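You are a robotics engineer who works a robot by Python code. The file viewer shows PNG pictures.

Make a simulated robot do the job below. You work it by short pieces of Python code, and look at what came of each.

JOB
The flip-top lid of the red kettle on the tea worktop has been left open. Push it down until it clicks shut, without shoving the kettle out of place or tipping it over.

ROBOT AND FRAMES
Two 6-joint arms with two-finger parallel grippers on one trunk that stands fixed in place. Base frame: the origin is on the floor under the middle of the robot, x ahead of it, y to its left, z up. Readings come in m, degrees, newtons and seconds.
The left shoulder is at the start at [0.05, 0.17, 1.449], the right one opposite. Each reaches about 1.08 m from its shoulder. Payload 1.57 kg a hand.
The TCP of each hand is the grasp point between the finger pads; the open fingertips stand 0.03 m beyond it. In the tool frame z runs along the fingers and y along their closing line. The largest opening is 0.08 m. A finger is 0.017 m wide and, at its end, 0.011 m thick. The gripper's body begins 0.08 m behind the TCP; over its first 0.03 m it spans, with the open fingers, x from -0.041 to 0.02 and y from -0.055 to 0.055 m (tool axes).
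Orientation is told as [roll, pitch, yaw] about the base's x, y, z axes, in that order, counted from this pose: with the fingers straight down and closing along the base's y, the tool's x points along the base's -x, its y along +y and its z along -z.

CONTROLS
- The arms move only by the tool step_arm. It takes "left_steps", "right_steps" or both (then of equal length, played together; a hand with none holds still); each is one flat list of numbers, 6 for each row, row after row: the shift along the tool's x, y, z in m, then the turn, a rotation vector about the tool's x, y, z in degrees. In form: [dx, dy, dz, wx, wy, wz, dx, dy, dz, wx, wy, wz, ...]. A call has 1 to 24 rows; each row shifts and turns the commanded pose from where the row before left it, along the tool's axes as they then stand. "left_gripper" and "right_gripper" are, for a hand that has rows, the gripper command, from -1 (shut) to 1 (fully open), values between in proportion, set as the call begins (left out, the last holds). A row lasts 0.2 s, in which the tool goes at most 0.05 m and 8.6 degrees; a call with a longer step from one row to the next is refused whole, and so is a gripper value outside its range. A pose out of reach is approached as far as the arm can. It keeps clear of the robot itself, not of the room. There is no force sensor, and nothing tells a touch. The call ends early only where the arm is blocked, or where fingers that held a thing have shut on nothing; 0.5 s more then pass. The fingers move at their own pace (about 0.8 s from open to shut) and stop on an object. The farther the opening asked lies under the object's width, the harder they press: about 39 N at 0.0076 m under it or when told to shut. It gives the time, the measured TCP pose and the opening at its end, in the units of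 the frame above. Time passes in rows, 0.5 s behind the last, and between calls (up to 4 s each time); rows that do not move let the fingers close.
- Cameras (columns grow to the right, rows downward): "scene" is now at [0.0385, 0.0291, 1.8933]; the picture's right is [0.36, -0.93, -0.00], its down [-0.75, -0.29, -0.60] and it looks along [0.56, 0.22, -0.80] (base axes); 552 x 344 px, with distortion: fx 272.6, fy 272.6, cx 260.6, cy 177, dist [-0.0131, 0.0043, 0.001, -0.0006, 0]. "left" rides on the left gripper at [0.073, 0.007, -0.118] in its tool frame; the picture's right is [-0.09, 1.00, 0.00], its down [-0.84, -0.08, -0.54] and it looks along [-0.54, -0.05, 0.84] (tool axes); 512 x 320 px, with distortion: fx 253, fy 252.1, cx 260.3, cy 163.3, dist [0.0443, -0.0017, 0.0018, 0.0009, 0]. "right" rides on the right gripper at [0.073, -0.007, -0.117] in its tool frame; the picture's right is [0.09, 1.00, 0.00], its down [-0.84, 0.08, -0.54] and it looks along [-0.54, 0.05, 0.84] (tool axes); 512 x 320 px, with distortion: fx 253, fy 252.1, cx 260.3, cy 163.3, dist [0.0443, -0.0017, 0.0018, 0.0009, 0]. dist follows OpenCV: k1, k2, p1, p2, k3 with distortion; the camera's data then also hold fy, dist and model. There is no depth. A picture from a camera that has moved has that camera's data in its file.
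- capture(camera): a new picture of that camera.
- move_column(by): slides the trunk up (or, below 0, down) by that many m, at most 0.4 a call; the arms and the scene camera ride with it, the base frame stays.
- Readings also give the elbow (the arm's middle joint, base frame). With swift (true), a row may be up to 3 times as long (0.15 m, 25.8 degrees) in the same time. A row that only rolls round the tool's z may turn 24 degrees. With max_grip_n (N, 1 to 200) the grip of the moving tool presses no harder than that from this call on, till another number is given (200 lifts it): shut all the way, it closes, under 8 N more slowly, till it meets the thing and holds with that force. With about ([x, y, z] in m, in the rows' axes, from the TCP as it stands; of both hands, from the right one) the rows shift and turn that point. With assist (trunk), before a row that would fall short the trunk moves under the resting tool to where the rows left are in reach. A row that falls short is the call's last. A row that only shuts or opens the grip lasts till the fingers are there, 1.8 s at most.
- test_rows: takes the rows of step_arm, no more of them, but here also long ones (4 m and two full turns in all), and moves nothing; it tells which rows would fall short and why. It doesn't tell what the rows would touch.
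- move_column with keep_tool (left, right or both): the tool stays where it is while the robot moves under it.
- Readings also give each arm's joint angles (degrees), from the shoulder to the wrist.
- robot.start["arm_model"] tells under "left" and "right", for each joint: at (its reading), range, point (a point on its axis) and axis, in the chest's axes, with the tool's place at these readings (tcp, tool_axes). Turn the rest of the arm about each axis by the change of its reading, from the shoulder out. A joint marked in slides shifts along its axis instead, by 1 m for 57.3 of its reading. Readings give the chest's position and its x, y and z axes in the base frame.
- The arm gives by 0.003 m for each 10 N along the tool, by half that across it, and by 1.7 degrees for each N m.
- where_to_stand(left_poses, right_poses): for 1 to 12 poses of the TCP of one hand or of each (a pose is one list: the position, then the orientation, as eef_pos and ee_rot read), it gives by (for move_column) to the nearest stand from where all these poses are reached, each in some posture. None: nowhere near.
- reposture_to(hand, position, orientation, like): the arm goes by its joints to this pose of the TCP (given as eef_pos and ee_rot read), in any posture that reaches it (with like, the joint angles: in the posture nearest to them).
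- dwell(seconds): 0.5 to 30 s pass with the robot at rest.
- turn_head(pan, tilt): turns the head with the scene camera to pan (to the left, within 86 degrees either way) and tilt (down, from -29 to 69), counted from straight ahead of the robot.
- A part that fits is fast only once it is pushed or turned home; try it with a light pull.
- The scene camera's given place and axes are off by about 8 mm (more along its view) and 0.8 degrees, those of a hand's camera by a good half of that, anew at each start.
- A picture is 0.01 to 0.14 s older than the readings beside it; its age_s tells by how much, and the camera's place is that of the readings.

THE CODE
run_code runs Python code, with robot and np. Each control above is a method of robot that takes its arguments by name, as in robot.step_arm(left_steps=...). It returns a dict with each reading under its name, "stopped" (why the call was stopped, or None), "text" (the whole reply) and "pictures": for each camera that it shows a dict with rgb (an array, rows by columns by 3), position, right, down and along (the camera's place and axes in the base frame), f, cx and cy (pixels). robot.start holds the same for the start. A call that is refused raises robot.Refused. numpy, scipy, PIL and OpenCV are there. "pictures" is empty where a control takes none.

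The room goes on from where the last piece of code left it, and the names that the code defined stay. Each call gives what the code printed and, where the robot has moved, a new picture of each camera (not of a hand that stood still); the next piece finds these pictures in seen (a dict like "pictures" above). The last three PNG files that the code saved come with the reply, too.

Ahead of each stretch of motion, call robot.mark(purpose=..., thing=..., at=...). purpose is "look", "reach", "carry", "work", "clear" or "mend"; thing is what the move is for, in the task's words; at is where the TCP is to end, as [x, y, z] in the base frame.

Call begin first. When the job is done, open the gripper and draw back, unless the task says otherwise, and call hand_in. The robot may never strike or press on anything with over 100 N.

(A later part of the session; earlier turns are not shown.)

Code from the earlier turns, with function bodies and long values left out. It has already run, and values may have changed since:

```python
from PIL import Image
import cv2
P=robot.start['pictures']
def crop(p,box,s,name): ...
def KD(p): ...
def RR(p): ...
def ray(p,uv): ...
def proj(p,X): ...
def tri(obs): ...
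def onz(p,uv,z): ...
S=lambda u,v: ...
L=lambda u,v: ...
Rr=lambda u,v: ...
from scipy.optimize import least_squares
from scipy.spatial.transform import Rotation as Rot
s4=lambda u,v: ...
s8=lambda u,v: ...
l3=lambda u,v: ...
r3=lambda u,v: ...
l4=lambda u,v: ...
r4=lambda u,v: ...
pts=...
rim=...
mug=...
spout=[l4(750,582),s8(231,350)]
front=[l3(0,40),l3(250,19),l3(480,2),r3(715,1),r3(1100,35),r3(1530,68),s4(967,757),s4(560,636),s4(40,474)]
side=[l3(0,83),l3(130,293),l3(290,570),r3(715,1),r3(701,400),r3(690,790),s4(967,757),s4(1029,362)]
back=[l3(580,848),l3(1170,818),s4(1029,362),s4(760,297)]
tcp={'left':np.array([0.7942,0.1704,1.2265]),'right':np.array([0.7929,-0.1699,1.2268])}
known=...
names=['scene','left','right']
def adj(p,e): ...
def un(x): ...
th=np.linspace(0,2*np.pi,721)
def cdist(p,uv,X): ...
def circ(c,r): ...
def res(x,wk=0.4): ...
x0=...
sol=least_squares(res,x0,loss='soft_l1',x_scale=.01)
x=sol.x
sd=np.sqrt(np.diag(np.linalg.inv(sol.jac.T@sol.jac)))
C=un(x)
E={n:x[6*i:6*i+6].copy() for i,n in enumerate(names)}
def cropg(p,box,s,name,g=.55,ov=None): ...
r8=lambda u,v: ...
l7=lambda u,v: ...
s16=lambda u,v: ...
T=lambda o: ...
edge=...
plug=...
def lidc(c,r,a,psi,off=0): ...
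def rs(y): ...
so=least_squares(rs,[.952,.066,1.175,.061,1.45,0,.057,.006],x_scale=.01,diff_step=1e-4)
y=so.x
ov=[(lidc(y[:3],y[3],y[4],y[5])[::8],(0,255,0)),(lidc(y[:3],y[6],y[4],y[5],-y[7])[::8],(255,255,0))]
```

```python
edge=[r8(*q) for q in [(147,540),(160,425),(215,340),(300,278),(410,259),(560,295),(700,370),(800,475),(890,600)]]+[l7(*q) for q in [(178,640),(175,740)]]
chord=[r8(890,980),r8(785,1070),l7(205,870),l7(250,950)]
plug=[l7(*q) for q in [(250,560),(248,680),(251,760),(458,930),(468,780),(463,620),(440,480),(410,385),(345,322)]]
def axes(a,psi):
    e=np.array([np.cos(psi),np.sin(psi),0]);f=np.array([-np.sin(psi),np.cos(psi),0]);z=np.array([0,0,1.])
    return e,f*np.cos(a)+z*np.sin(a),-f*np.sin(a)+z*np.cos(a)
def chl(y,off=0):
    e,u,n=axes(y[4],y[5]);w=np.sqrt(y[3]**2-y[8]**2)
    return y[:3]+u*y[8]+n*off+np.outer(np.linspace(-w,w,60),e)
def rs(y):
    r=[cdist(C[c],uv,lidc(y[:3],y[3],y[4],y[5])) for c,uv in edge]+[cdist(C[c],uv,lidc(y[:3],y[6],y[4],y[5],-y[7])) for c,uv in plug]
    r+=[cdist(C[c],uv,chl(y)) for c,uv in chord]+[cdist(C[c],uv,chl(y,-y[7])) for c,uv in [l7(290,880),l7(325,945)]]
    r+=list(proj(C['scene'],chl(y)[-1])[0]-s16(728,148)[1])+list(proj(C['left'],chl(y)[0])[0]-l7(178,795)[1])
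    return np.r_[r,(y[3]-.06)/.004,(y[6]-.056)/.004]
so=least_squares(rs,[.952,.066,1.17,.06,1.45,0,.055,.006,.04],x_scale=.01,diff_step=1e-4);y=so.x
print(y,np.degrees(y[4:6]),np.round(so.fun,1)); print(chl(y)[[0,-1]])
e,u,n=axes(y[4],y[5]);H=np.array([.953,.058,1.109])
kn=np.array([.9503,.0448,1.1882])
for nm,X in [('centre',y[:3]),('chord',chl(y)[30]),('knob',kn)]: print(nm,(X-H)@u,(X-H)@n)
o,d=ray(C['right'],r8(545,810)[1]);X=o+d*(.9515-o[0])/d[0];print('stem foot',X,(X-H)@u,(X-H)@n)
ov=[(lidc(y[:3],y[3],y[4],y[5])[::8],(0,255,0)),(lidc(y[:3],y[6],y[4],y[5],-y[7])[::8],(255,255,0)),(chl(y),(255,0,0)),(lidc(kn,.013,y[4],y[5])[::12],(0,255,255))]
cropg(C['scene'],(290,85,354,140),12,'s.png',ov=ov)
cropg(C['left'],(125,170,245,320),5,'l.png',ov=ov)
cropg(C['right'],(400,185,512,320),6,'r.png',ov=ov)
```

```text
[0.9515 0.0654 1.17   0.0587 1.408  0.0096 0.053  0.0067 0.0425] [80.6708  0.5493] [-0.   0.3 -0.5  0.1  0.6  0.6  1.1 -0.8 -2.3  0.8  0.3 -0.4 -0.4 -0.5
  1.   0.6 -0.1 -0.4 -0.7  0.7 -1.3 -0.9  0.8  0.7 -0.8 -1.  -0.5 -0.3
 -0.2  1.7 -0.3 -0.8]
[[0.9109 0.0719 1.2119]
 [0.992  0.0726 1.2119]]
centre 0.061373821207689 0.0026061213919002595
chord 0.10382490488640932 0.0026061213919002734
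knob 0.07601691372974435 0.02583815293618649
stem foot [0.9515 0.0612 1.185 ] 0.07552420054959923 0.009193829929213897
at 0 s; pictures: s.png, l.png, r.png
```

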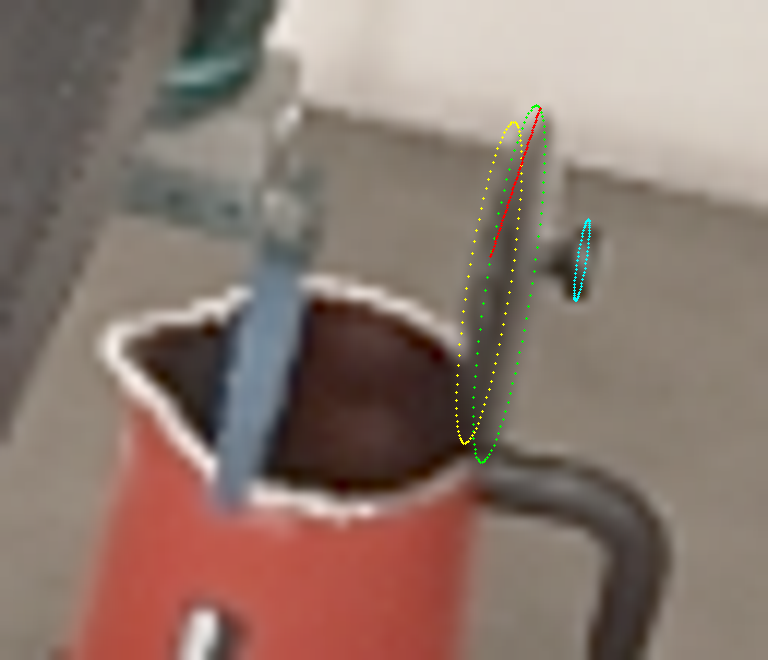

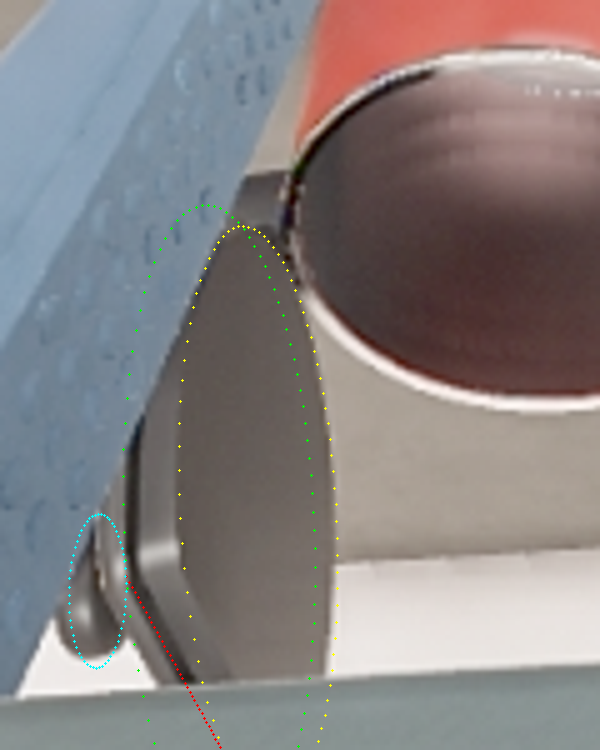

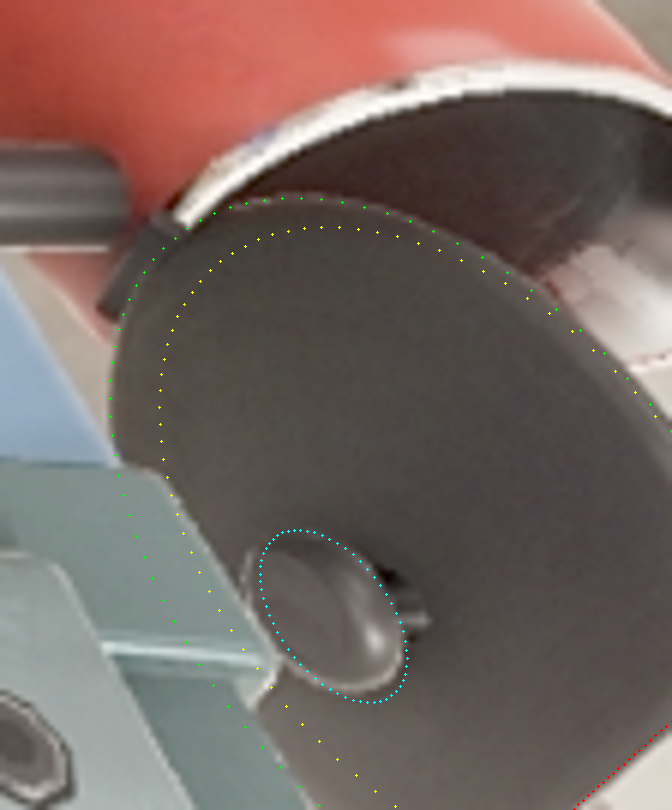

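```python
R0=np.diag([-1.,1,-1])
def Rof(rpy): return Rot.from_euler('xyz',rpy,degrees=True).as_matrix()@R0
def rows(p0,Ra,poses):
    out=[];p=np.array(p0,float);R=Ra
    for q,Q in poses:
        out+=list(R.T@(q-p))+list(Rot.from_matrix(R.T@Q).as_rotvec(degrees=True));p=q;R=Q
    return [float(v) for v in out]
p0=np.array(robot.start['left_eef_pos']);Ra=Rof(robot.start['left_ee_rot'])
PIT=-10;Rw=Rof([0,PIT,0]);print(Rw[:,2])
H=np.array([.9515,.058,1.109])
def tip_for(a,r=.080,nn=.029):
    e,u,n=axes(np.radians(a),0);return H+u*r+n*nn-np.array([0,.009,0])
tcp_of=lambda tip,R=Rw:tip-.03*R[:,2]
pre=tcp_of(tip_for(80.5)+[0,-.022,0]);print(pre)
ts=[.04,.13,.25,.39,.54,.68,.81,.91,.97,1]
cp=np.array([.83,.0,1.225])
app=[((1-t)**2*p0+2*t*(1-t)*cp+t*t*pre,Rof([0,PIT*t,0])) for t in ts]
arc=[(tcp_of(tip_for(a)),Rw) for a in (80,70,60,50,40,30,20,10,0,-4)]
for q,_ in app+arc:print(q)
print(robot.test_rows(left_steps=rows(p0,Ra,app+arc))['text'])
print(robot.where_to_stand(left_poses=[list(map(float,q))+[0,PIT,0] for q,_ in [app[-1]]+arc])['text'])
```

```text
[ 0.1736  0.     -0.9848]
[0.9463 0.0116 1.2222]
[0.7972 0.1571 1.2264]
[0.8049 0.1292 1.2261]
[0.8171 0.0966 1.2257]
[0.8344 0.0652 1.2251]
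[0.8563 0.0394 1.2245]
[0.8801 0.0228 1.2239]
[0.905  0.0138 1.2232]
[0.926  0.011  1.2227]
[0.9394 0.0111 1.2224]
[0.9463 0.0116 1.2222]
[0.9463 0.0343 1.2224]
[0.9463 0.0491 1.2236]
[0.9463 0.0639 1.2223]
[0.9463 0.0782 1.2185]
[0.9463 0.0916 1.2122]
[0.9463 0.1038 1.2037]
[0.9463 0.1143 1.1932]
[0.9463 0.1227 1.181 ]
[0.9463 0.129  1.1675]
[0.9463 0.1308 1.1619]
left hand would fall short: row 5, 7, 10, 14, 15, 16, 17, 18, 19, 20 (row 5: the arm can't take that pose from this posture; short by 0.022 m and 1.0 degrees; no clear posture reaches the last pose from here; with assist the robot looks for a place from which the rows are in reach)
by: None
at 0 s; pictures: scene
```

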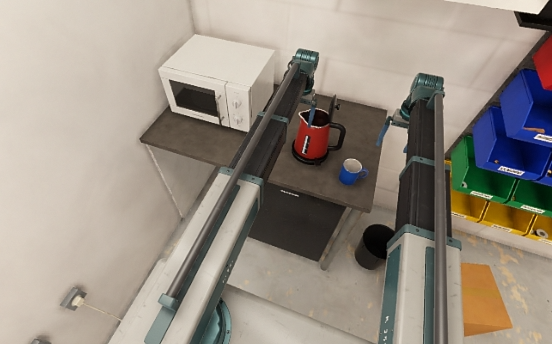

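```python
for pit in (-10,-20,-30,-45):
    R=Rof([0,pit,0])
    for nm,tip in [('pre',tip_for(80.5)+[0,-.022,0]),('40',tip_for(40)),('0',tip_for(0))]:
        q=tcp_of(tip,R)
        a=robot.where_to_stand(left_poses=[list(map(float,q))+[0,pit,0]])
        print(pit,nm,q,a.get('by'),'|',robot.test_rows(left_steps=rows(p0,Ra,[(q,R)]))['text'])
for d in ([0,0,-.02],[0,0,-.04],[0,0,-.07],[0,-.1,0],[0,-.16,0],[.1,0,0],[.14,0,0]):
    print(d,robot.test_rows(left_steps=rows(p0,Ra,[(p0+d,Ra)]))['text'])
```

```text
-10 pre [0.9463 0.0116 1.2222] None | left hand would fall short: row 1 (row 1: the arm can't take that pose from this posture; short by 0.122 m and 6.0 degrees; no clear posture reaches the last pose from here; with assist the robot looks for a place from which the rows are in reach)
-10 40 [0.9463 0.0916 1.2122] None | left hand would fall short: row 1 (row 1: the arm can't take that pose from this posture; short by 0.151 m and 9.0 degrees; no clear posture reaches the last pose from here; with assist the robot looks for a place from which the rows are in reach)
-10 0 [0.9463 0.129  1.1675] None | left hand would fall short: row 1 (row 1: the arm can't take that pose from this posture; short by 0.165 m and 10.0 degrees; no clear posture reaches the last pose from here; with assist the robot looks for a place from which the rows are in reach)
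-20 pre [0.9412 0.0116 1.2209] None | left hand would fall short: row 1 (row 1: the arm can't take that pose from this posture; short by 0.152 m and 14.0 degrees; no clear posture reaches the last pose from here; with assist the robot looks for a place from which the rows are in reach)
-20 40 [0.9412 0.0916 1.2108] None | left hand would fall short: row 1 (row 1: the arm can't take that pose from this posture; short by 0.147 m and 18.0 degrees; no clear posture reaches the last pose from here; with assist the robot looks for a place from which the rows are in reach)
-20 0 [0.9412 0.129  1.1662] None | left hand would fall short: row 1 (row 1: the arm can't take that pose from this posture; short by 0.161 m and 20.0 degrees; no clear posture reaches the last pose from here; with assist the robot looks for a place from which the rows are in reach)
-30 pre [0.9365 0.0116 1.2187] None | left hand would fall short: row 1 (row 1: the arm can't take that pose from this posture; short by 0.171 m and 24.0 degrees; no clear posture reaches the last pose from here; with assist the robot looks for a place from which the rows are in reach)
-30 40 [0.9365 0.0916 1.2086] None | left hand would fall short: row 1 (row 1: the arm can't take that pose from this posture; short by 0.151 m and 28.0 degrees; no clear posture reaches the last pose from here; with assist the robot looks for a place from which the rows are in reach)
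-30 0 [0.9365 0.129  1.164 ] None | left hand would fall short: row 1 (row 1: the arm can't take that pose from this posture; short by 0.158 m and 30.0 degrees; no clear posture reaches the last pose from here; with assist the robot looks for a place from which the rows are in reach)
-45 pre [0.9303 0.0116 1.2139] None | left hand would fall short: row 1 (row 1: the arm can't take that pose from this posture; short by 0.186 m and 41.0 degrees; no clear posture reaches the last pose from here; with assist the robot looks for a place from which the rows are in reach)
-45 40 [0.9303 0.0916 1.2039] None | left hand would fall short: row 1 (row 1: the arm can't take that pose from this posture; short by 0.15 m and 43.0 degrees; no clear posture reaches the last pose from here; with assist the robot looks for a place from which the rows are in reach)
-45 0 [0.9303 0.129  1.1592] None | left hand would fall short: row 1 (row 1: the arm can't take that pose from this posture; short by 0.155 m and 45.0 degrees; no clear posture reaches the last pose from here; with assist the robot looks for a place from which the rows are in reach)
[0, 0, -0.02] left hand would fall short: row 1 (row 1: the arm can't take that pose from this posture; short by 0.02 m and 0.0 degrees; no clear posture reaches the last pose from here; with assist the robot looks for a place from which the rows are in reach)
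[0, 0, -0.04] left hand would fall short: row 1 (row 1: the arm can't take that pose from this posture; short by 0.04 m and 0.0 degrees; no clear posture reaches the last pose from here; with assist the robot looks for a place from which the rows are in reach)
[0, 0, -0.07] left hand would fall short: row 1 (row 1: the arm can't take that pose from this posture; short by 0.07 m and 0.0 degrees; no clear posture reaches the last pose from here; with assist the robot looks for a place from which the rows are in reach)
[0, -0.1, 0] every row is in reach
[0, -0.16, 0] every row is in reach
[0.1, 0, 0] every row is in reach
[0.14, 0, 0] left hand would fall short: row 1 (row 1: joint 2, 3 at its end (1 is at the shoulder); short by 0.01 m and 0.0 degrees; no clear posture reaches the last pose from here; with assist the robot looks for a place from which the rows are in reach)
at 0 s; pictures: scene
```

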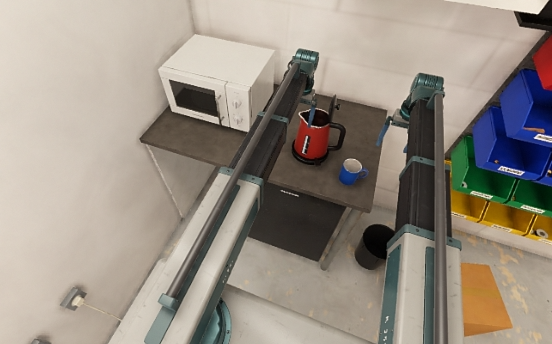

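```python
robot.mark(purpose="reach",thing="flip-top lid of the red kettle",at=[0.794,0.170,1.1525])
r=robot.move_column(by=-0.074);print(r['text'])
```

```text
clock: 1.4
left_eef_pos: [0.7939, 0.1701, 1.1531]
left_ee_rot: [0.1, 0.1, 0.0]
left_grip_width: 0.0801
left_joint angles: [0.0, 0.0, 9.3, 10.2, 0.0, -90.0, 0.0]
left_elbow: [0.6903, 0.17, 1.3769]
right_eef_pos: [0.794, -0.1693, 1.1533]
right_ee_rot: [-0.1, 0.1, 0.0]
right_grip_width: 0.08
right_joint angles: [0.0, 0.0, 8.6, 11.0, 0.0, -90.0, 0.0]
right_elbow: [0.692, -0.1687, 1.3756]
trunk travel left (down, up): [-0.88, 0.09]
chest position: [0.0028, 0.0001, 1.3754]
chest axes: [[1.0, 0.0, -0.0016], [0.0, 1.0, 0.0], [0.0016, 0.0, 1.0]]
head pan, tilt: [21.1, 52.9]
at 1 s; pictures: scene, right, left
```

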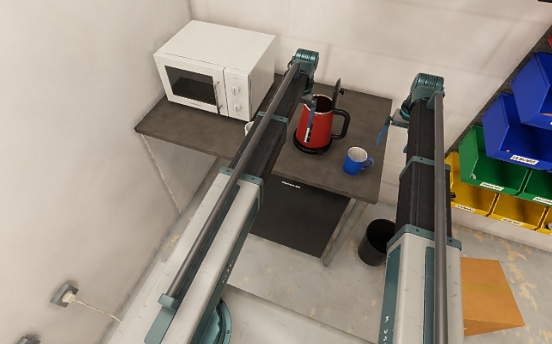

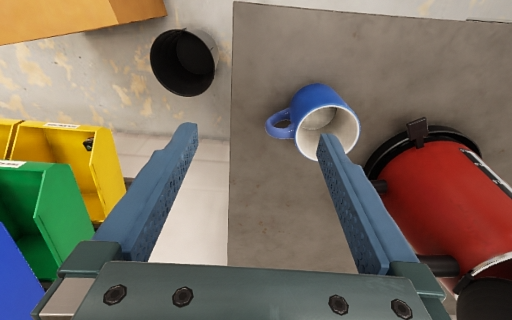

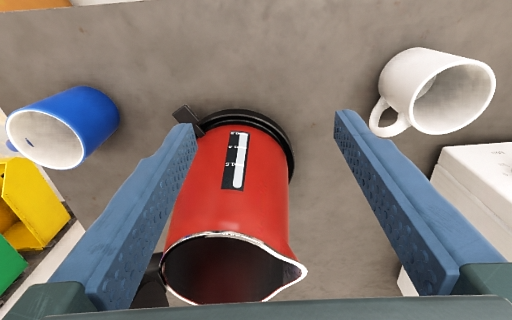

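```python
P1=dict(seen);C1={k:adj(P1[k],E[k]) for k in names}
ov=[(circ(x[18:21],x[21])[::8],(0,255,0)),(chl(y),(255,0,0)),(lidc(kn,.013,y[4],y[5])[::12],(0,255,255)),(np.array([[x[26],x[27],x[20]],x[33:36],x[36:39],x[39:42]]),(0,0,255))]
cropg(C1['scene'],(285,70,360,160),10,'s.png',ov=ov)
cropg(C1['left'],(125,90,330,320),4,'l.png',ov=ov)
cropg(C1['right'],(350,100,512,320),4,'r.png',ov=ov)
p0=np.array(r['left_eef_pos']);Ra=Rof(r['left_ee_rot']);ZW=p0[2]+.22
from scipy.optimize import brentq
CP=np.array([.006,.009,.03])   # leading lower corner of the shut fingers, tool frame
def pose_c(c):
    f=lambda p:ZW+(Rof([0,-p,0])@(CP+[0,0,.22]))[2]-c[2]
    p=brentq(f,3,80);R=Rof([0,-p,0]);return c-R@CP,R
def knob_pt(a):
    e,u,n=axes(np.radians(a),0);rr=np.interp(a,[0,50],[.083,.076]);return H+u*rr+n*.029
pit=lambda R:np.degrees(np.arcsin(R[0,2]))
pre,Rp=pose_c(knob_pt(80.5)+[0,-.018,0]);pp=pit(Rp)
ts=[.03,.10,.20,.32,.45,.58,.70,.81,.90,.97,1]
cp=np.array([.82,.005,0]);app=[]
for t in ts:
    q=(1-t)**2*p0+2*t*(1-t)*cp+t*t*pre;a=pp*t;q[2]=ZW-.22*np.cos(np.radians(a));app.append((q,Rof([0,-a,0])))
arc=[pose_c(knob_pt(a)) for a in (80,70,60,50,40,30,20,10,0,-4)]
for q,R in app+arc:print(q,round(pit(R),1),q+R@CP,(q-.22*R[:,2])[:2])
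print(robot.test_rows(left_steps=rows(p0,Ra,app+arc))['text'])
```

```text
[0.7955 0.1604 1.1532] 1.3 [0.7902 0.1694 1.123 ] [0.7905 0.1604]
[0.8    0.1388 1.1537] 4.4 [0.7963 0.1478 1.1234] [0.7832 0.1388]
[0.8079 0.1111 1.1557] 8.8 [0.8065 0.1201 1.1251] [0.7743 0.1111]
[0.8197 0.0824 1.1597] 14.0 [0.8212 0.0914 1.1291] [0.7663 0.0824]
[0.8354 0.057  1.166 ] 19.7 [0.8399 0.066  1.1358] [0.7611 0.057 ]
[0.8541 0.0375 1.1744] 25.5 [0.8616 0.0465 1.1448] [0.7596 0.0375]
[0.874  0.0247 1.184 ] 30.7 [0.8842 0.0337 1.1551] [0.7616 0.0247]
[0.8945 0.0175 1.1941] 35.5 [0.9071 0.0265 1.1662] [0.7666 0.0175]
[0.9129 0.0147 1.2033] 39.5 [0.9274 0.0237 1.1764] [0.773  0.0147]
[0.9282 0.0145 1.2111] 42.6 [0.9441 0.0235 1.1849] [0.7794 0.0145]
[0.935  0.0149 1.2145] 43.9 [0.9515 0.0239 1.1887] [0.7825 0.0149]
[0.935  0.0336 1.2147] 43.9 [0.9515 0.0426 1.1889] [0.7824 0.0336]
[0.9348 0.0477 1.216 ] 44.4 [0.9515 0.0567 1.1903] [0.7808 0.0477]
[0.9349 0.0619 1.215 ] 44.1 [0.9515 0.0709 1.1893] [0.7819 0.0619]
[0.9355 0.0756 1.2119] 42.9 [0.9515 0.0846 1.1859] [0.7857 0.0756]
[0.9363 0.0897 1.2075] 41.2 [0.9515 0.0987 1.181 ] [0.7914 0.0897]
[0.9376 0.1027 1.2007] 38.4 [0.9515 0.1117 1.1735] [0.8008 0.1027]
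[0.9395 0.1144 1.1918] 34.5 [0.9515 0.1234 1.1637] [0.8148 0.1144]
[0.9422 0.1243 1.1809] 29.1 [0.9515 0.1333 1.1517] [0.8352 0.1243]
[0.9462 0.132  1.1681] 21.3 [0.9515 0.141  1.138 ] [0.8663 0.132 ]
[0.9485 0.1338 1.1626] 16.9 [0.9515 0.1428 1.1321] [0.8846 0.1338]
every row is in reach
at 1 s; pictures: scene, s.png, l.png, r.png
```

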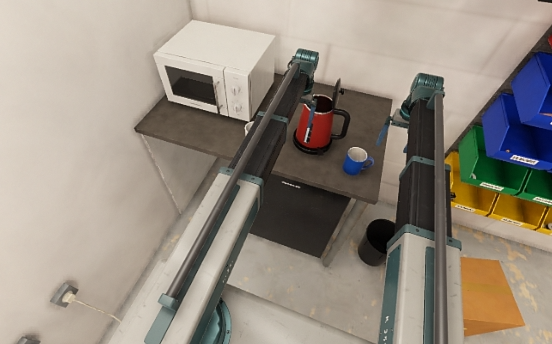

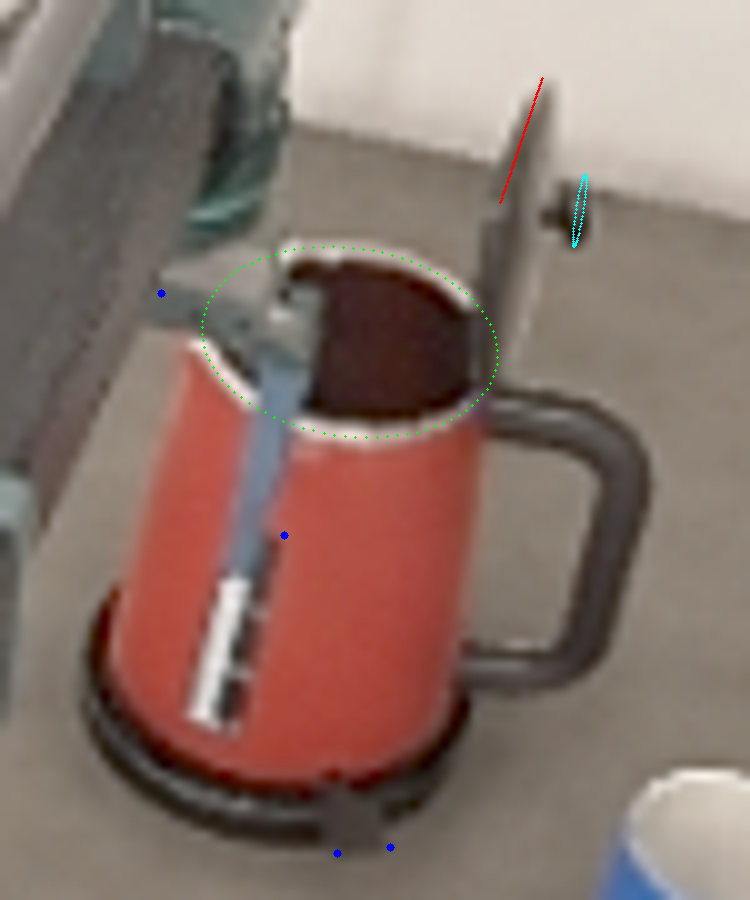

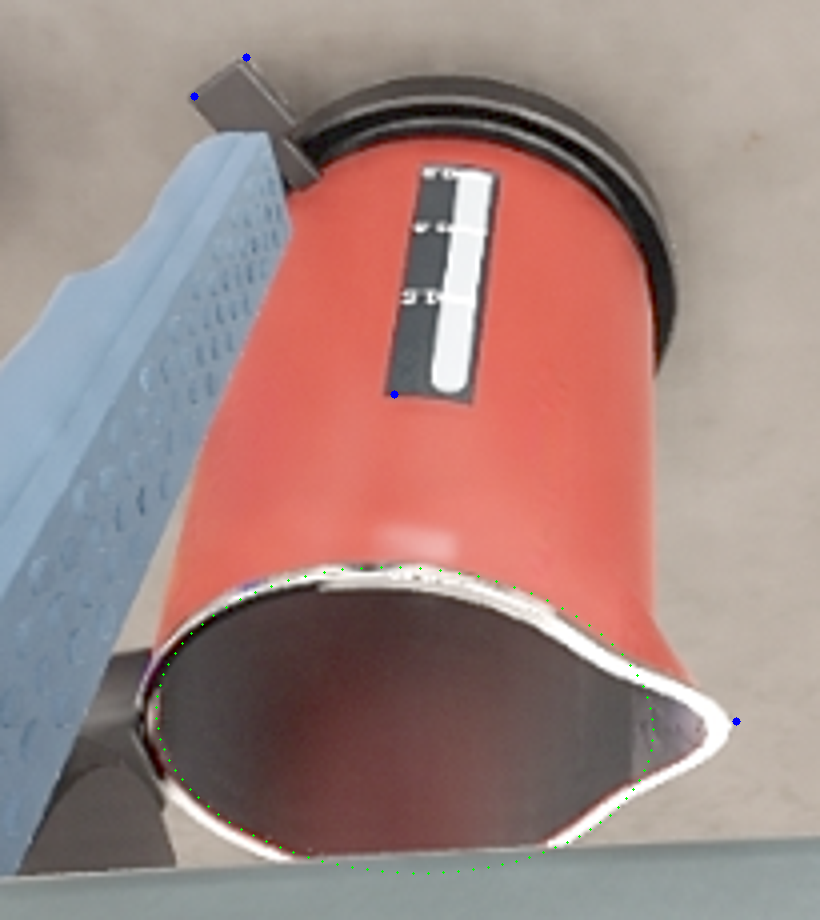

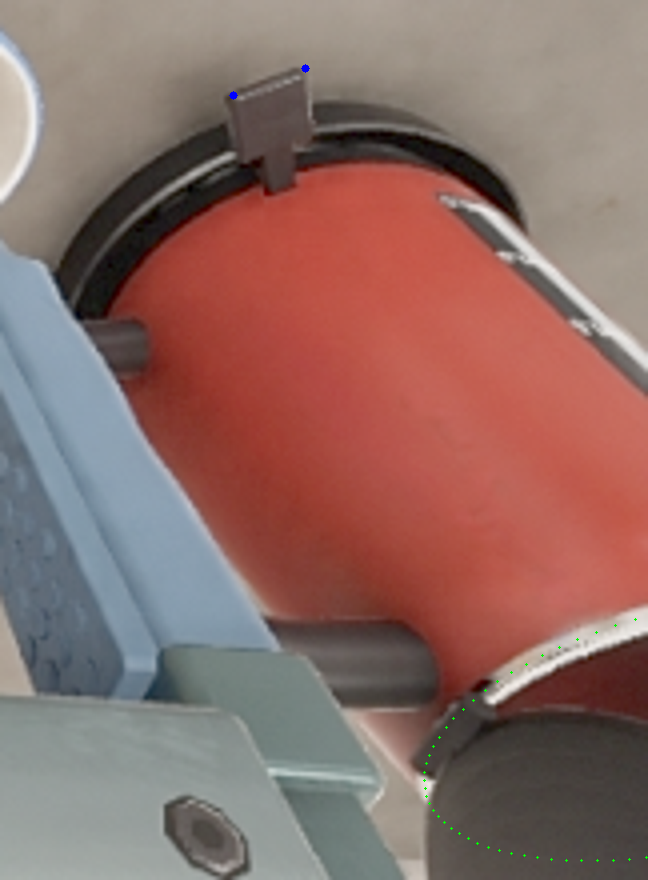

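```python
robot.mark(purpose="reach",thing="flip-top lid of the red kettle",at=[float(v) for v in pre])
r=robot.step_arm(left_steps=rows(p0,Ra,app),left_gripper=-1);print(r['text'],r['stopped'])
```

```text
clock: 4.3
left_eef_pos: [0.9359, 0.0146, 1.2144]
left_ee_rot: [0.0, -43.9, 0.2]
left_grip_width: 0.0001
left_joint angles: [-12.0, 0.0, 9.5, 10.3, -11.5, -47.3, 16.8]
left_elbow: [0.6834, 0.037, 1.3734]
right_eef_pos: [0.7958, -0.1709, 1.1534]
right_ee_rot: [-0.1, 0.1, 0.0]
right_grip_width: 0.08
right_joint angles: [0.0, 0.0, 8.6, 11.0, 0.0, -90.0, 0.0]
right_elbow: [0.6903, -0.1699, 1.3739]
left joints allow a turn about the tool's z of: [190.0, -150.0]
trunk travel left (down, up): [-0.88, 0.09]
chest position: [0.0022, -0.0006, 1.3737]
chest axes: [[1.0, 0.0, -0.0018], [0.0, 1.0, 0.0003], [0.0018, -0.0003, 1.0]]
head pan, tilt: [21.1, 52.9] None
at 4 s; pictures: scene, left
```

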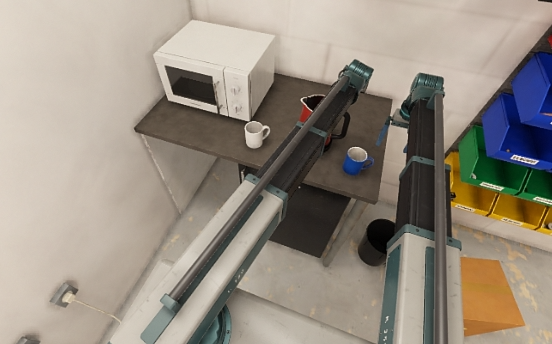

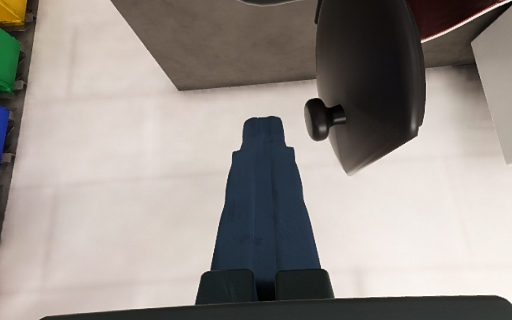

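```python
P2=dict(seen);C2={k:adj(P2[k],E[k]) for k in P2}
pc=np.array(r['left_eef_pos']);Rc=Rof(r['left_ee_rot'])
tipc=np.array([pc+Rc@[a,b,.03] for a in(.0085,) for b in(-.011,.011)])
ov=[(lidc(y[:3],y[3],y[4],y[5])[::6],(0,255,0)),(chl(y),(255,0,0)),(lidc(kn,.013,y[4],y[5])[::12],(0,255,255)),(np.r_[tipc,[knob_pt(80.5)],[[.939,.058,1.109],[.967,.058,1.109]]],(0,0,255))]
cropg(C2['left'],(220,0,440,190),5,'l.png',ov=ov)
print(tri([(C2['left'],np.array([316.5,119.])),(C['right'],r8(432,815)[1]),(C['scene'],s16(772,352)[1]),(C1['scene'],np.array([285+57.6-.5,70+21.5-.5]))]))
```

```text
(array([0.9498, 0.0447, 1.1881]), [array([ 0.9, -4.4]), array([1., 0.]), array([ 0.2, -0.2]), array([ 0.3, -0.3])])
at 4 s; pictures: l.png
```

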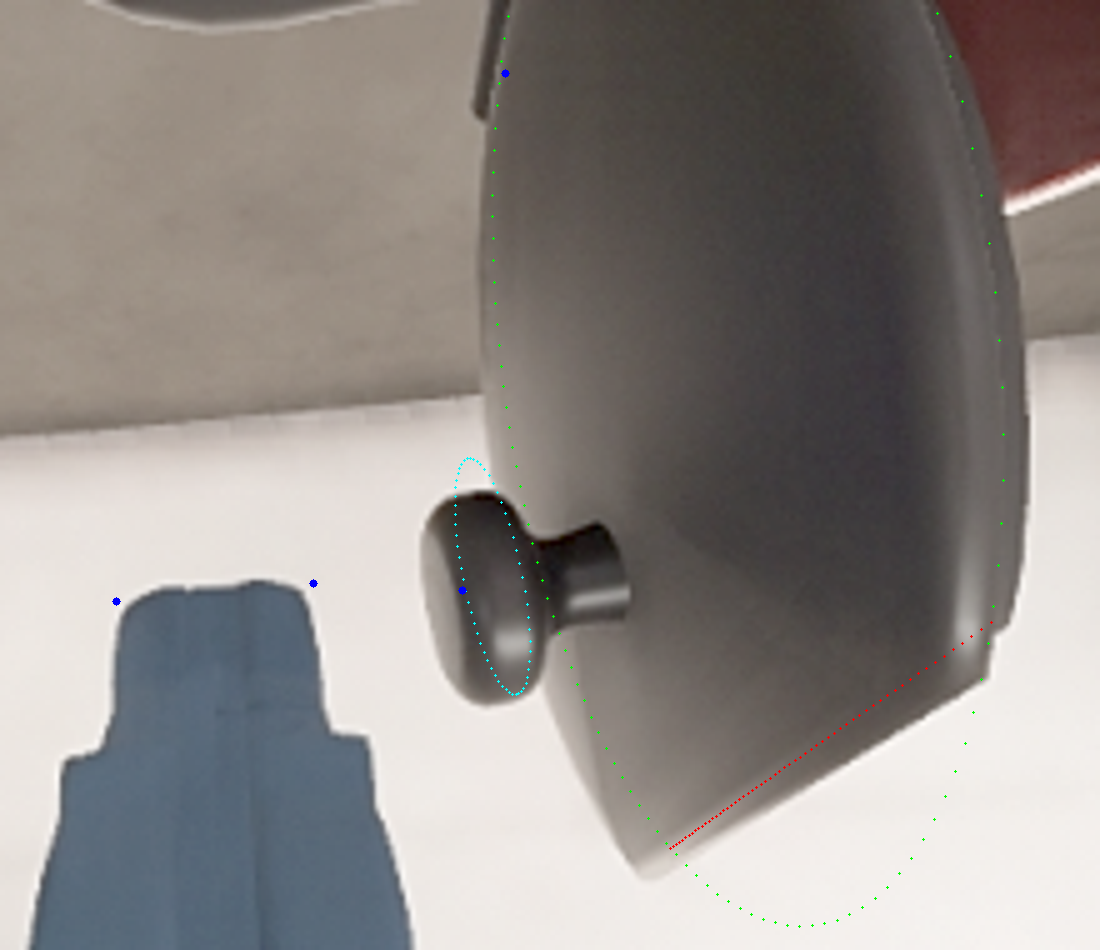

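```python
H=np.array([.9505,.058,1.110]);CP=np.array([.006,.0095,.03])
def knob_pt(a):
    e,u,n=axes(np.radians(a),0);rr=np.interp(a,[0,50],[.085,.076]);return H+u*rr+n*.0305
arc=[pose_c(knob_pt(a)) for a in (86,80,73,65,57,49,41,33,26,20,15,11,8)]
st=rows(pre,Rp,arc)
print(robot.test_rows(left_steps=st)['text'])
robot.mark(purpose="work",thing="flip-top lid of the red kettle",at=[float(v) for v in arc[-1][0]])
r=robot.step_arm(left_steps=st);print(arc[-1][0],pit(arc[-1][1]));print(r['text'],r['stopped'])
cur=arc[-1]
pr=robot.capture(camera='right')['pictures']['right'];cropg(adj(pr,E['right']),(350,100,512,320),4,'r.png',ov=[(circ(x[18:21],x[21])[::8],(0,255,0)),(np.array([x[33:36],x[36:39]]),(0,0,255))])
```

```text
every row is in reach
[0.9411 0.127  1.181 ] 29.1460356069161
clock: 7.4
left_eef_pos: [0.9418, 0.1272, 1.1814]
left_ee_rot: [0.0, -29.3, 0.0]
left_grip_width: 0.0001
left_joint angles: [-3.2, 0.0, 10.5, 11.3, -1.8, -60.6, 3.6]
left_elbow: [0.7288, 0.1309, 1.3737]
right_eef_pos: [0.7957, -0.1708, 1.1534]
right_ee_rot: [-0.1, 0.1, 0.0]
right_grip_width: 0.08
right_joint angles: [0.0, 0.0, 8.6, 11.0, 0.0, -90.0, 0.0]
right_elbow: [0.6903, -0.1699, 1.3739]
left joints allow a turn about the tool's z of: [170.0, -160.0]
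trunk travel left (down, up): [-0.88, 0.09]
chest position: [0.0022, -0.0004, 1.3737]
chest axes: [[1.0, 0.0, -0.0018], [0.0, 1.0, 0.0001], [0.0018, -0.0001, 1.0]]
head pan, tilt: [21.1, 52.9] None
at 7 s; pictures: scene, left, r.png
```

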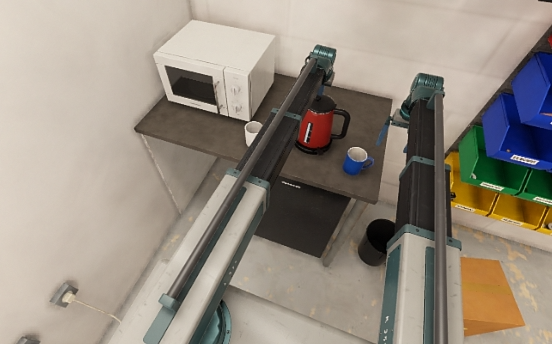

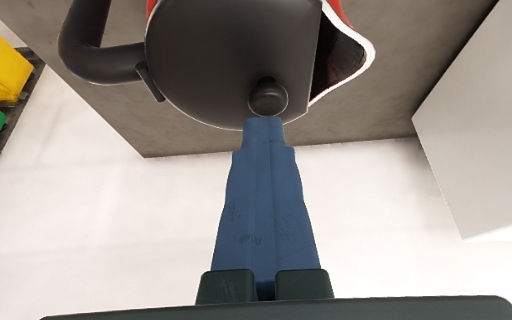

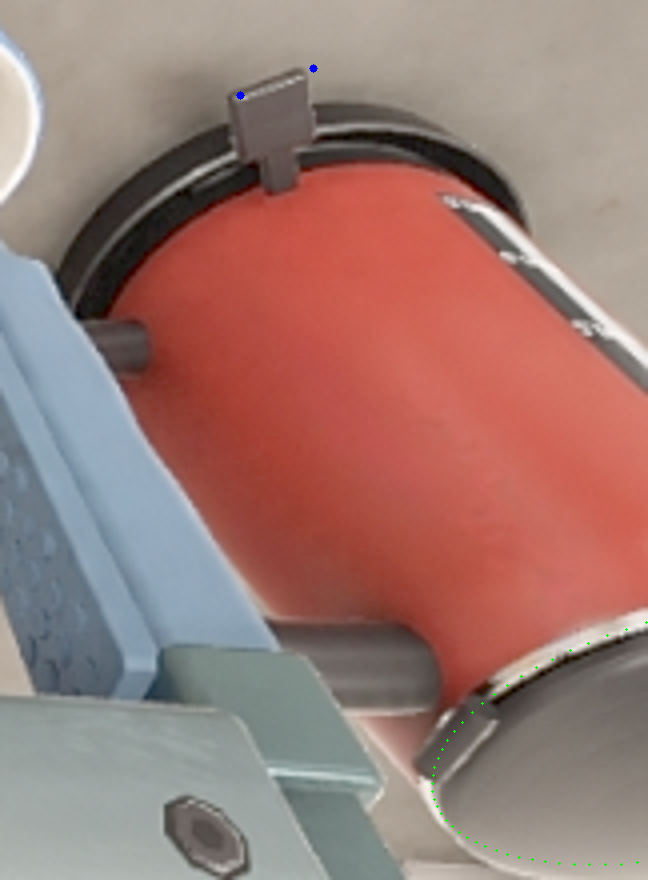

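```python
P3=dict(seen);C3={k:adj(P3[k],E[k]) for k in P3};pr3=pr
def lidov(a):
    e,u,n=axes(np.radians(a),0);yy=y.copy();yy[:3]=H+u*.0614+n*.0026;yy[4]=np.radians(a)
    return [(lidc(yy[:3],yy[3],yy[4],0)[::6],(255,255,0)),(chl(yy),(255,0,0)),(lidc(H+u*.076+n*.026,.012,yy[4],0)[::12],(0,255,255))]
ov=[(circ(x[18:21],x[21])[::6],(0,255,0))]+lidov(4)
cropg(C3['left'],(120,0,390,160),5,'l.png',ov=ov)
cropg(C3['scene'],(290,80,360,160),12,'s.png',ov=ov)
for z in (1.135,1.14,1.145,1.15):print(onz(C3['left'],np.array([268.,98.]),z))
```

```text
[0.9516 0.1309 1.135 ]
[0.9461 0.1309 1.14  ]
[0.9406 0.1309 1.145 ]
[0.9351 0.1309 1.15  ]
at 7 s; pictures: l.png, s.png
```

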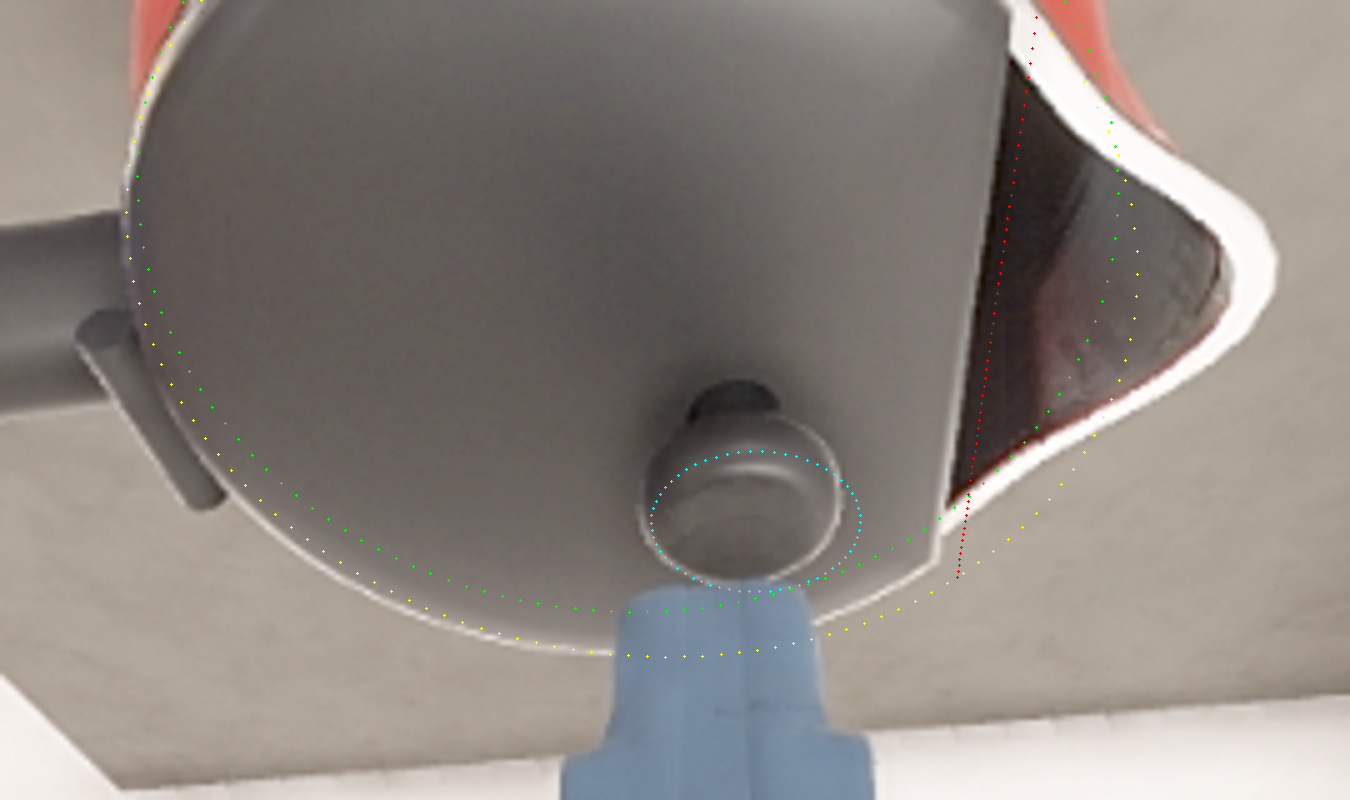

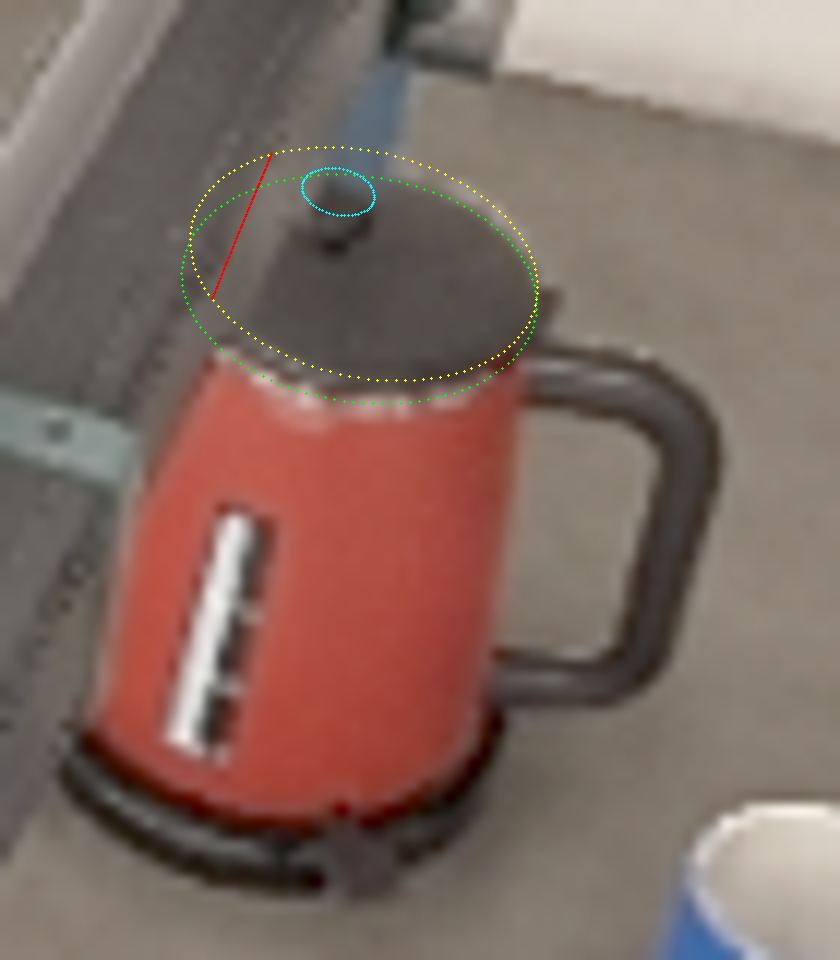

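```python
print(tri([(C3['left'],np.array([267.8,98.8])),(C3['scene'],np.array([290+337/12-.5,80+208/12-.5]))]))
press=[pose_c(np.array([.9495,yy,z])) for yy,z in [(.1385,1.147),(.140,1.1425),(.1405,1.139),(.141,1.136),(.141,1.1338),(.141,1.132)]]
st=rows(*cur,press)
t=robot.test_rows(left_steps=st)['text'];print(t)
assert 'every row' in t
robot.mark(purpose="work",thing="flip-top lid of the red kettle",at=[float(v) for v in press[-1][0]])
r=robot.step_arm(left_steps=st);cur=press[-1];print(cur[0],pit(cur[1]));print(r['text'],r['stopped'])
pr=robot.capture(camera='right')['pictures']['right'];cropg(pr,(350,100,512,320),4,'r.png')
pl=robot.capture(camera='left')['pictures']['left'];cropg(adj(pl,E['left']),(120,0,390,180),5,'l.png',ov=[(circ(x[18:21],x[21])[::6],(0,255,0))])
ps=robot.capture(camera='scene')['pictures']['scene'];cropg(ps,(290,80,360,160),12,'s.png')
```

```text
(array([0.9538, 0.1312, 1.133 ]), [array([ 0.7, -0.9]), array([ 0.1, -0.1])])
every row is in reach
[0.9466 0.1315 1.1625] 16.769015046795154
clock: 8.9
left_eef_pos: [0.9442, 0.1305, 1.1724]
left_ee_rot: [-0.2, -21.6, 0.1]
left_grip_width: 0.0001
left_joint angles: [-2.7, 0.0, 11.5, 12.3, -0.7, -68.3, 2.9]
left_elbow: [0.7656, 0.1344, 1.3779]
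right_eef_pos: [0.7906, -0.1712, 1.1578]
right_ee_rot: [-0.1, 0.0, 0.0]
right_grip_width: 0.08
right_joint angles: [0.0, 0.0, 8.7, 11.0, 0.0, -90.1, 0.0]
right_elbow: [0.6915, -0.1673, 1.3753]
left joints allow a turn about the tool's z of: [170.0, -170.0]
trunk travel left (down, up): [-0.881, 0.089]
chest position: [-0.002, -0.0022, 1.3752]
chest axes: [[1.0, 0.0, 0.0018], [0.0, 1.0, 0.0006], [-0.0018, -0.0006, 1.0]]
head pan, tilt: [21.1, 52.9]
stopped in row 6 (left hand): the arm was blocked; the commanded pose is now the measured one stopped in row 6 (left hand): the arm was blocked; the commanded pose is now the measured one
at 9 s; pictures: scene, right, left, r.png, l.png, s.png
```

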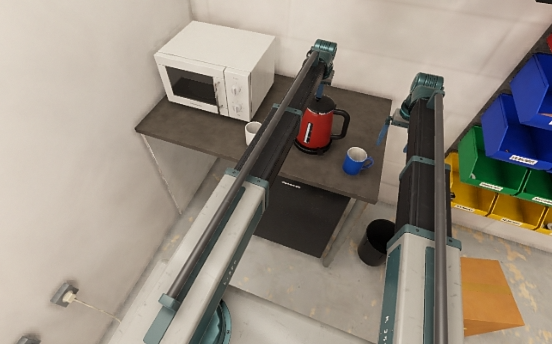

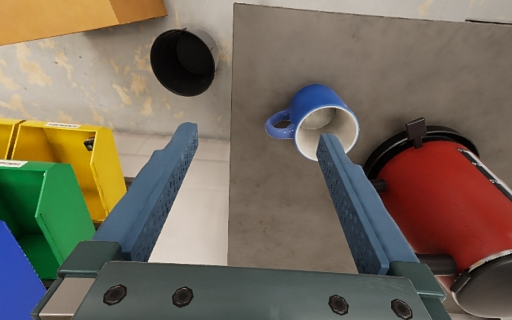

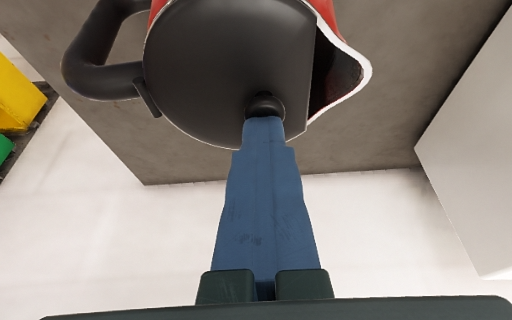

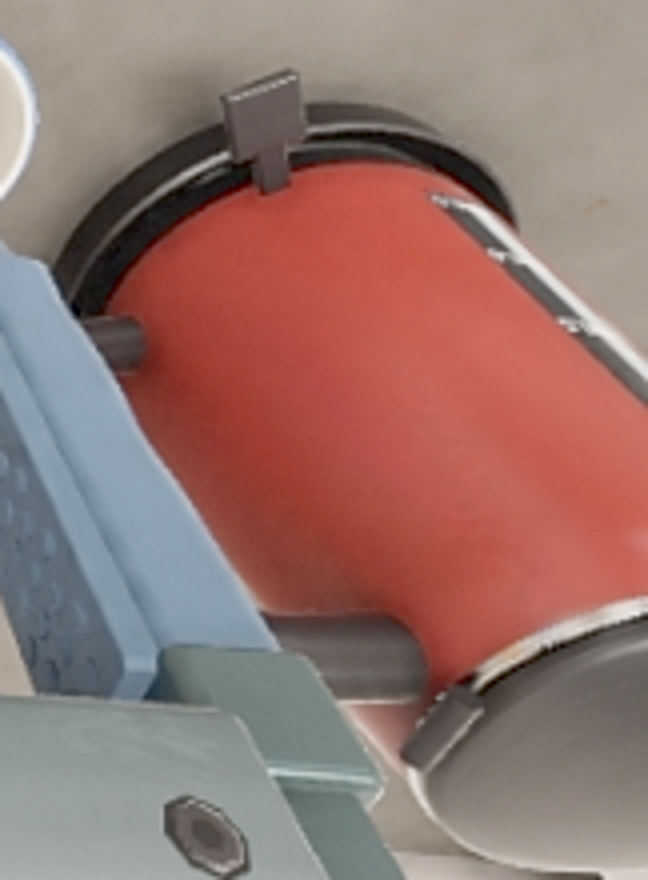

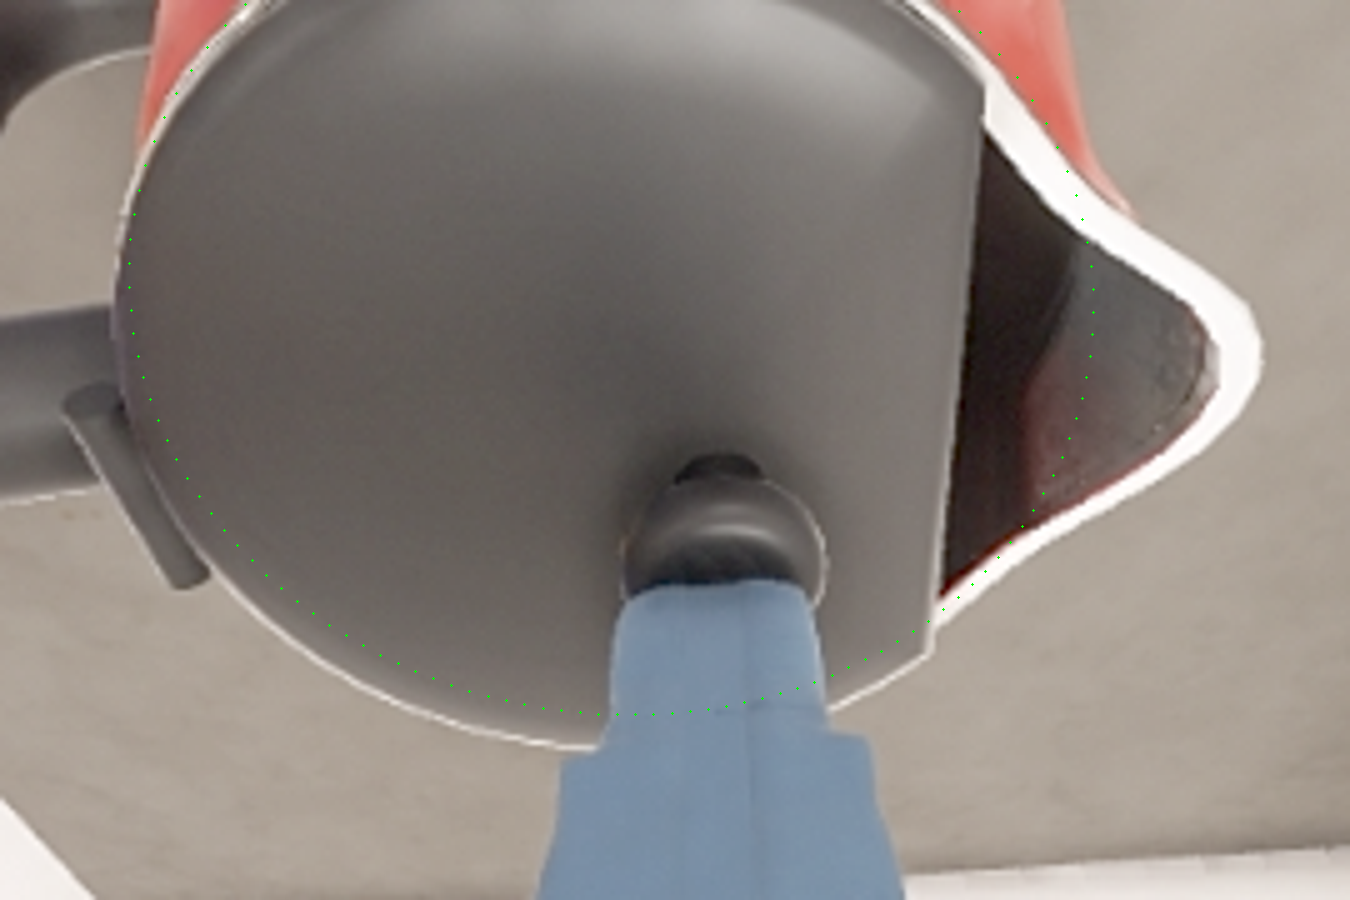

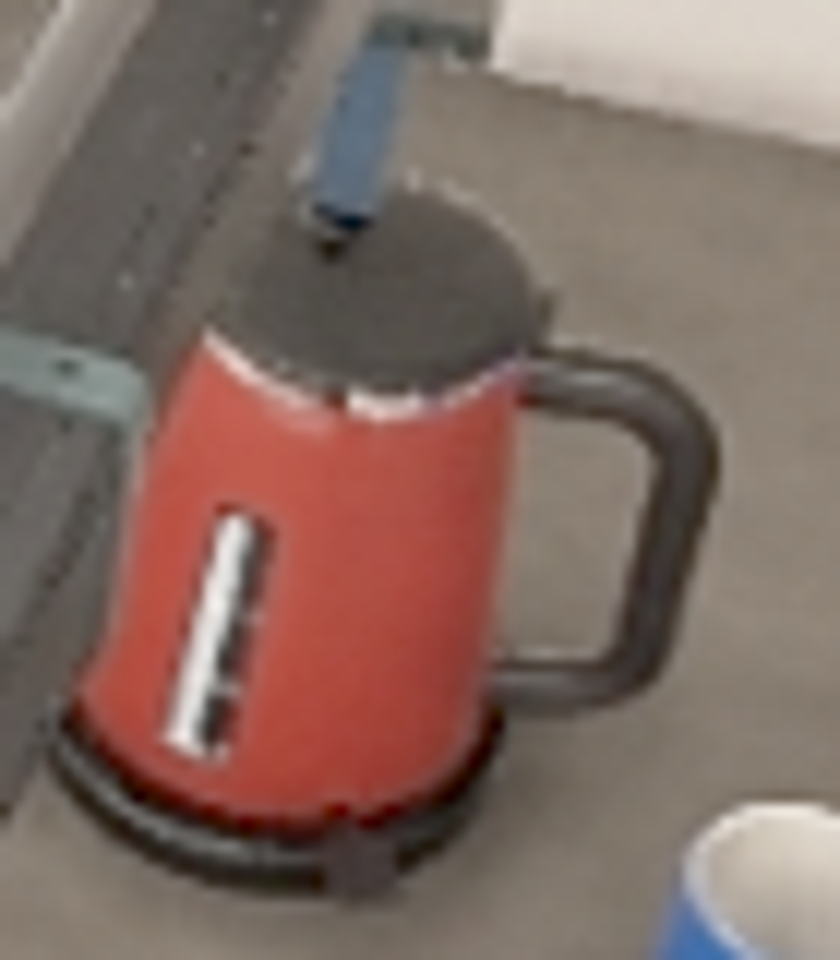

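```python
P4=dict(seen);C4={k:adj(P4[k],E[k]) for k in P4}
def side_by_side(items,s,name):
    ims=[]
    for p,box in items:
        cropg(p,box,s,'/tmp/t.png');ims.append(np.array(Image.open('/tmp/t.png')))
    Image.fromarray(np.hstack(ims)).save(name)
side_by_side([(P3['left'],(285,0,355,130)),(P4['left'],(282,10,352,140))],9,'l.png')
side_by_side([(pr3,(445,235,512,320)),(P4['right'],(445,235,512,320))],10,'r.png')
# chord's upper corners, seen open (close view) and shut
l5=lambda u,v,u0:np.array([u0+u/5-.5,v/5-.5])
obs_open={'near':l5(988,680,220),'far':l5(648,882,220),'knob':l5(484,597,220),'h1':l5(483,110,220)}
obs_shut={'near':l5(985,100,120),'far':l5(931,652,120),'knob':l5(723,560,120),'h0':l5(94,400,120),'h1':l5(187,575,120)}
def rs2(v):
    Hh=v[:3];a0,a1,w,rc,nc,rk,nk,hl=v[3:11];o=[]
    def pt(k,a):
        e,u,n=axes(a,v[11])
        return {'near':Hh+u*rc+n*nc-e*w,'far':Hh+u*rc+n*nc+e*w,'knob':Hh+u*rk+n*nk,'h0':Hh-e*hl,'h1':Hh+e*hl}[k]
    for k,uv in obs_open.items():o+=list(proj(C2['left'],pt(k,a0)+v[12:15])[0]-uv)
    for k,uv in obs_shut.items():o+=list(proj(C4['left'],pt(k,a1)+v[15:18])[0]-uv)
    for k,(c,uv) in [('knob',r8(432,815)),('h0',r8(222,303)),('h1',r8(150,415)),('knob',s16(772,352)),('far',s16(730,148)),('near',l7(155,800)),('h0',l7(377,327))]:o+=list(proj(C[c],pt(k,a0))[0]-uv)
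    return np.r_[o,(a0-np.radians(80.5))/.01,v[12:18]/.002]
s2=least_squares(rs2,np.r_[H,1.4,0,.04,.104,.005,.076,.026,.014,0,np.zeros(6)],x_scale=.01)
print(s2.x,np.degrees(s2.x[3:5]),np.degrees(np.sqrt(np.diag(np.linalg.inv(s2.jac.T@s2.jac)))[3:5]),np.round(s2.fun,1))
```

```text
[ 0.9508  0.056   1.1104  1.405  -0.0296  0.0411  0.1036  0.0025  0.0735
  0.0231  0.0143 -0.0189  0.0015 -0.0006  0.0032  0.0016  0.0011  0.0011] [80.5    -1.6948] [0.573  0.9591] [-0.8  0.3 -0.4  0.1  0.9  0.3  0.9 -1.5  0.2 -1.3 -1.7  0.2 -0.1  1.5
  0.2 -0.2  0.9 -0.2  0.3 -0.8  0.3 -0.8 -0.6  0.6 -0.  -0.1  0.1 -0.4
  1.6  1.7 -2.1 -0.2 -0.   0.7 -0.3  1.6  0.8  0.5  0.6]
at 9 s; pictures: l.png, t.png, r.png
```

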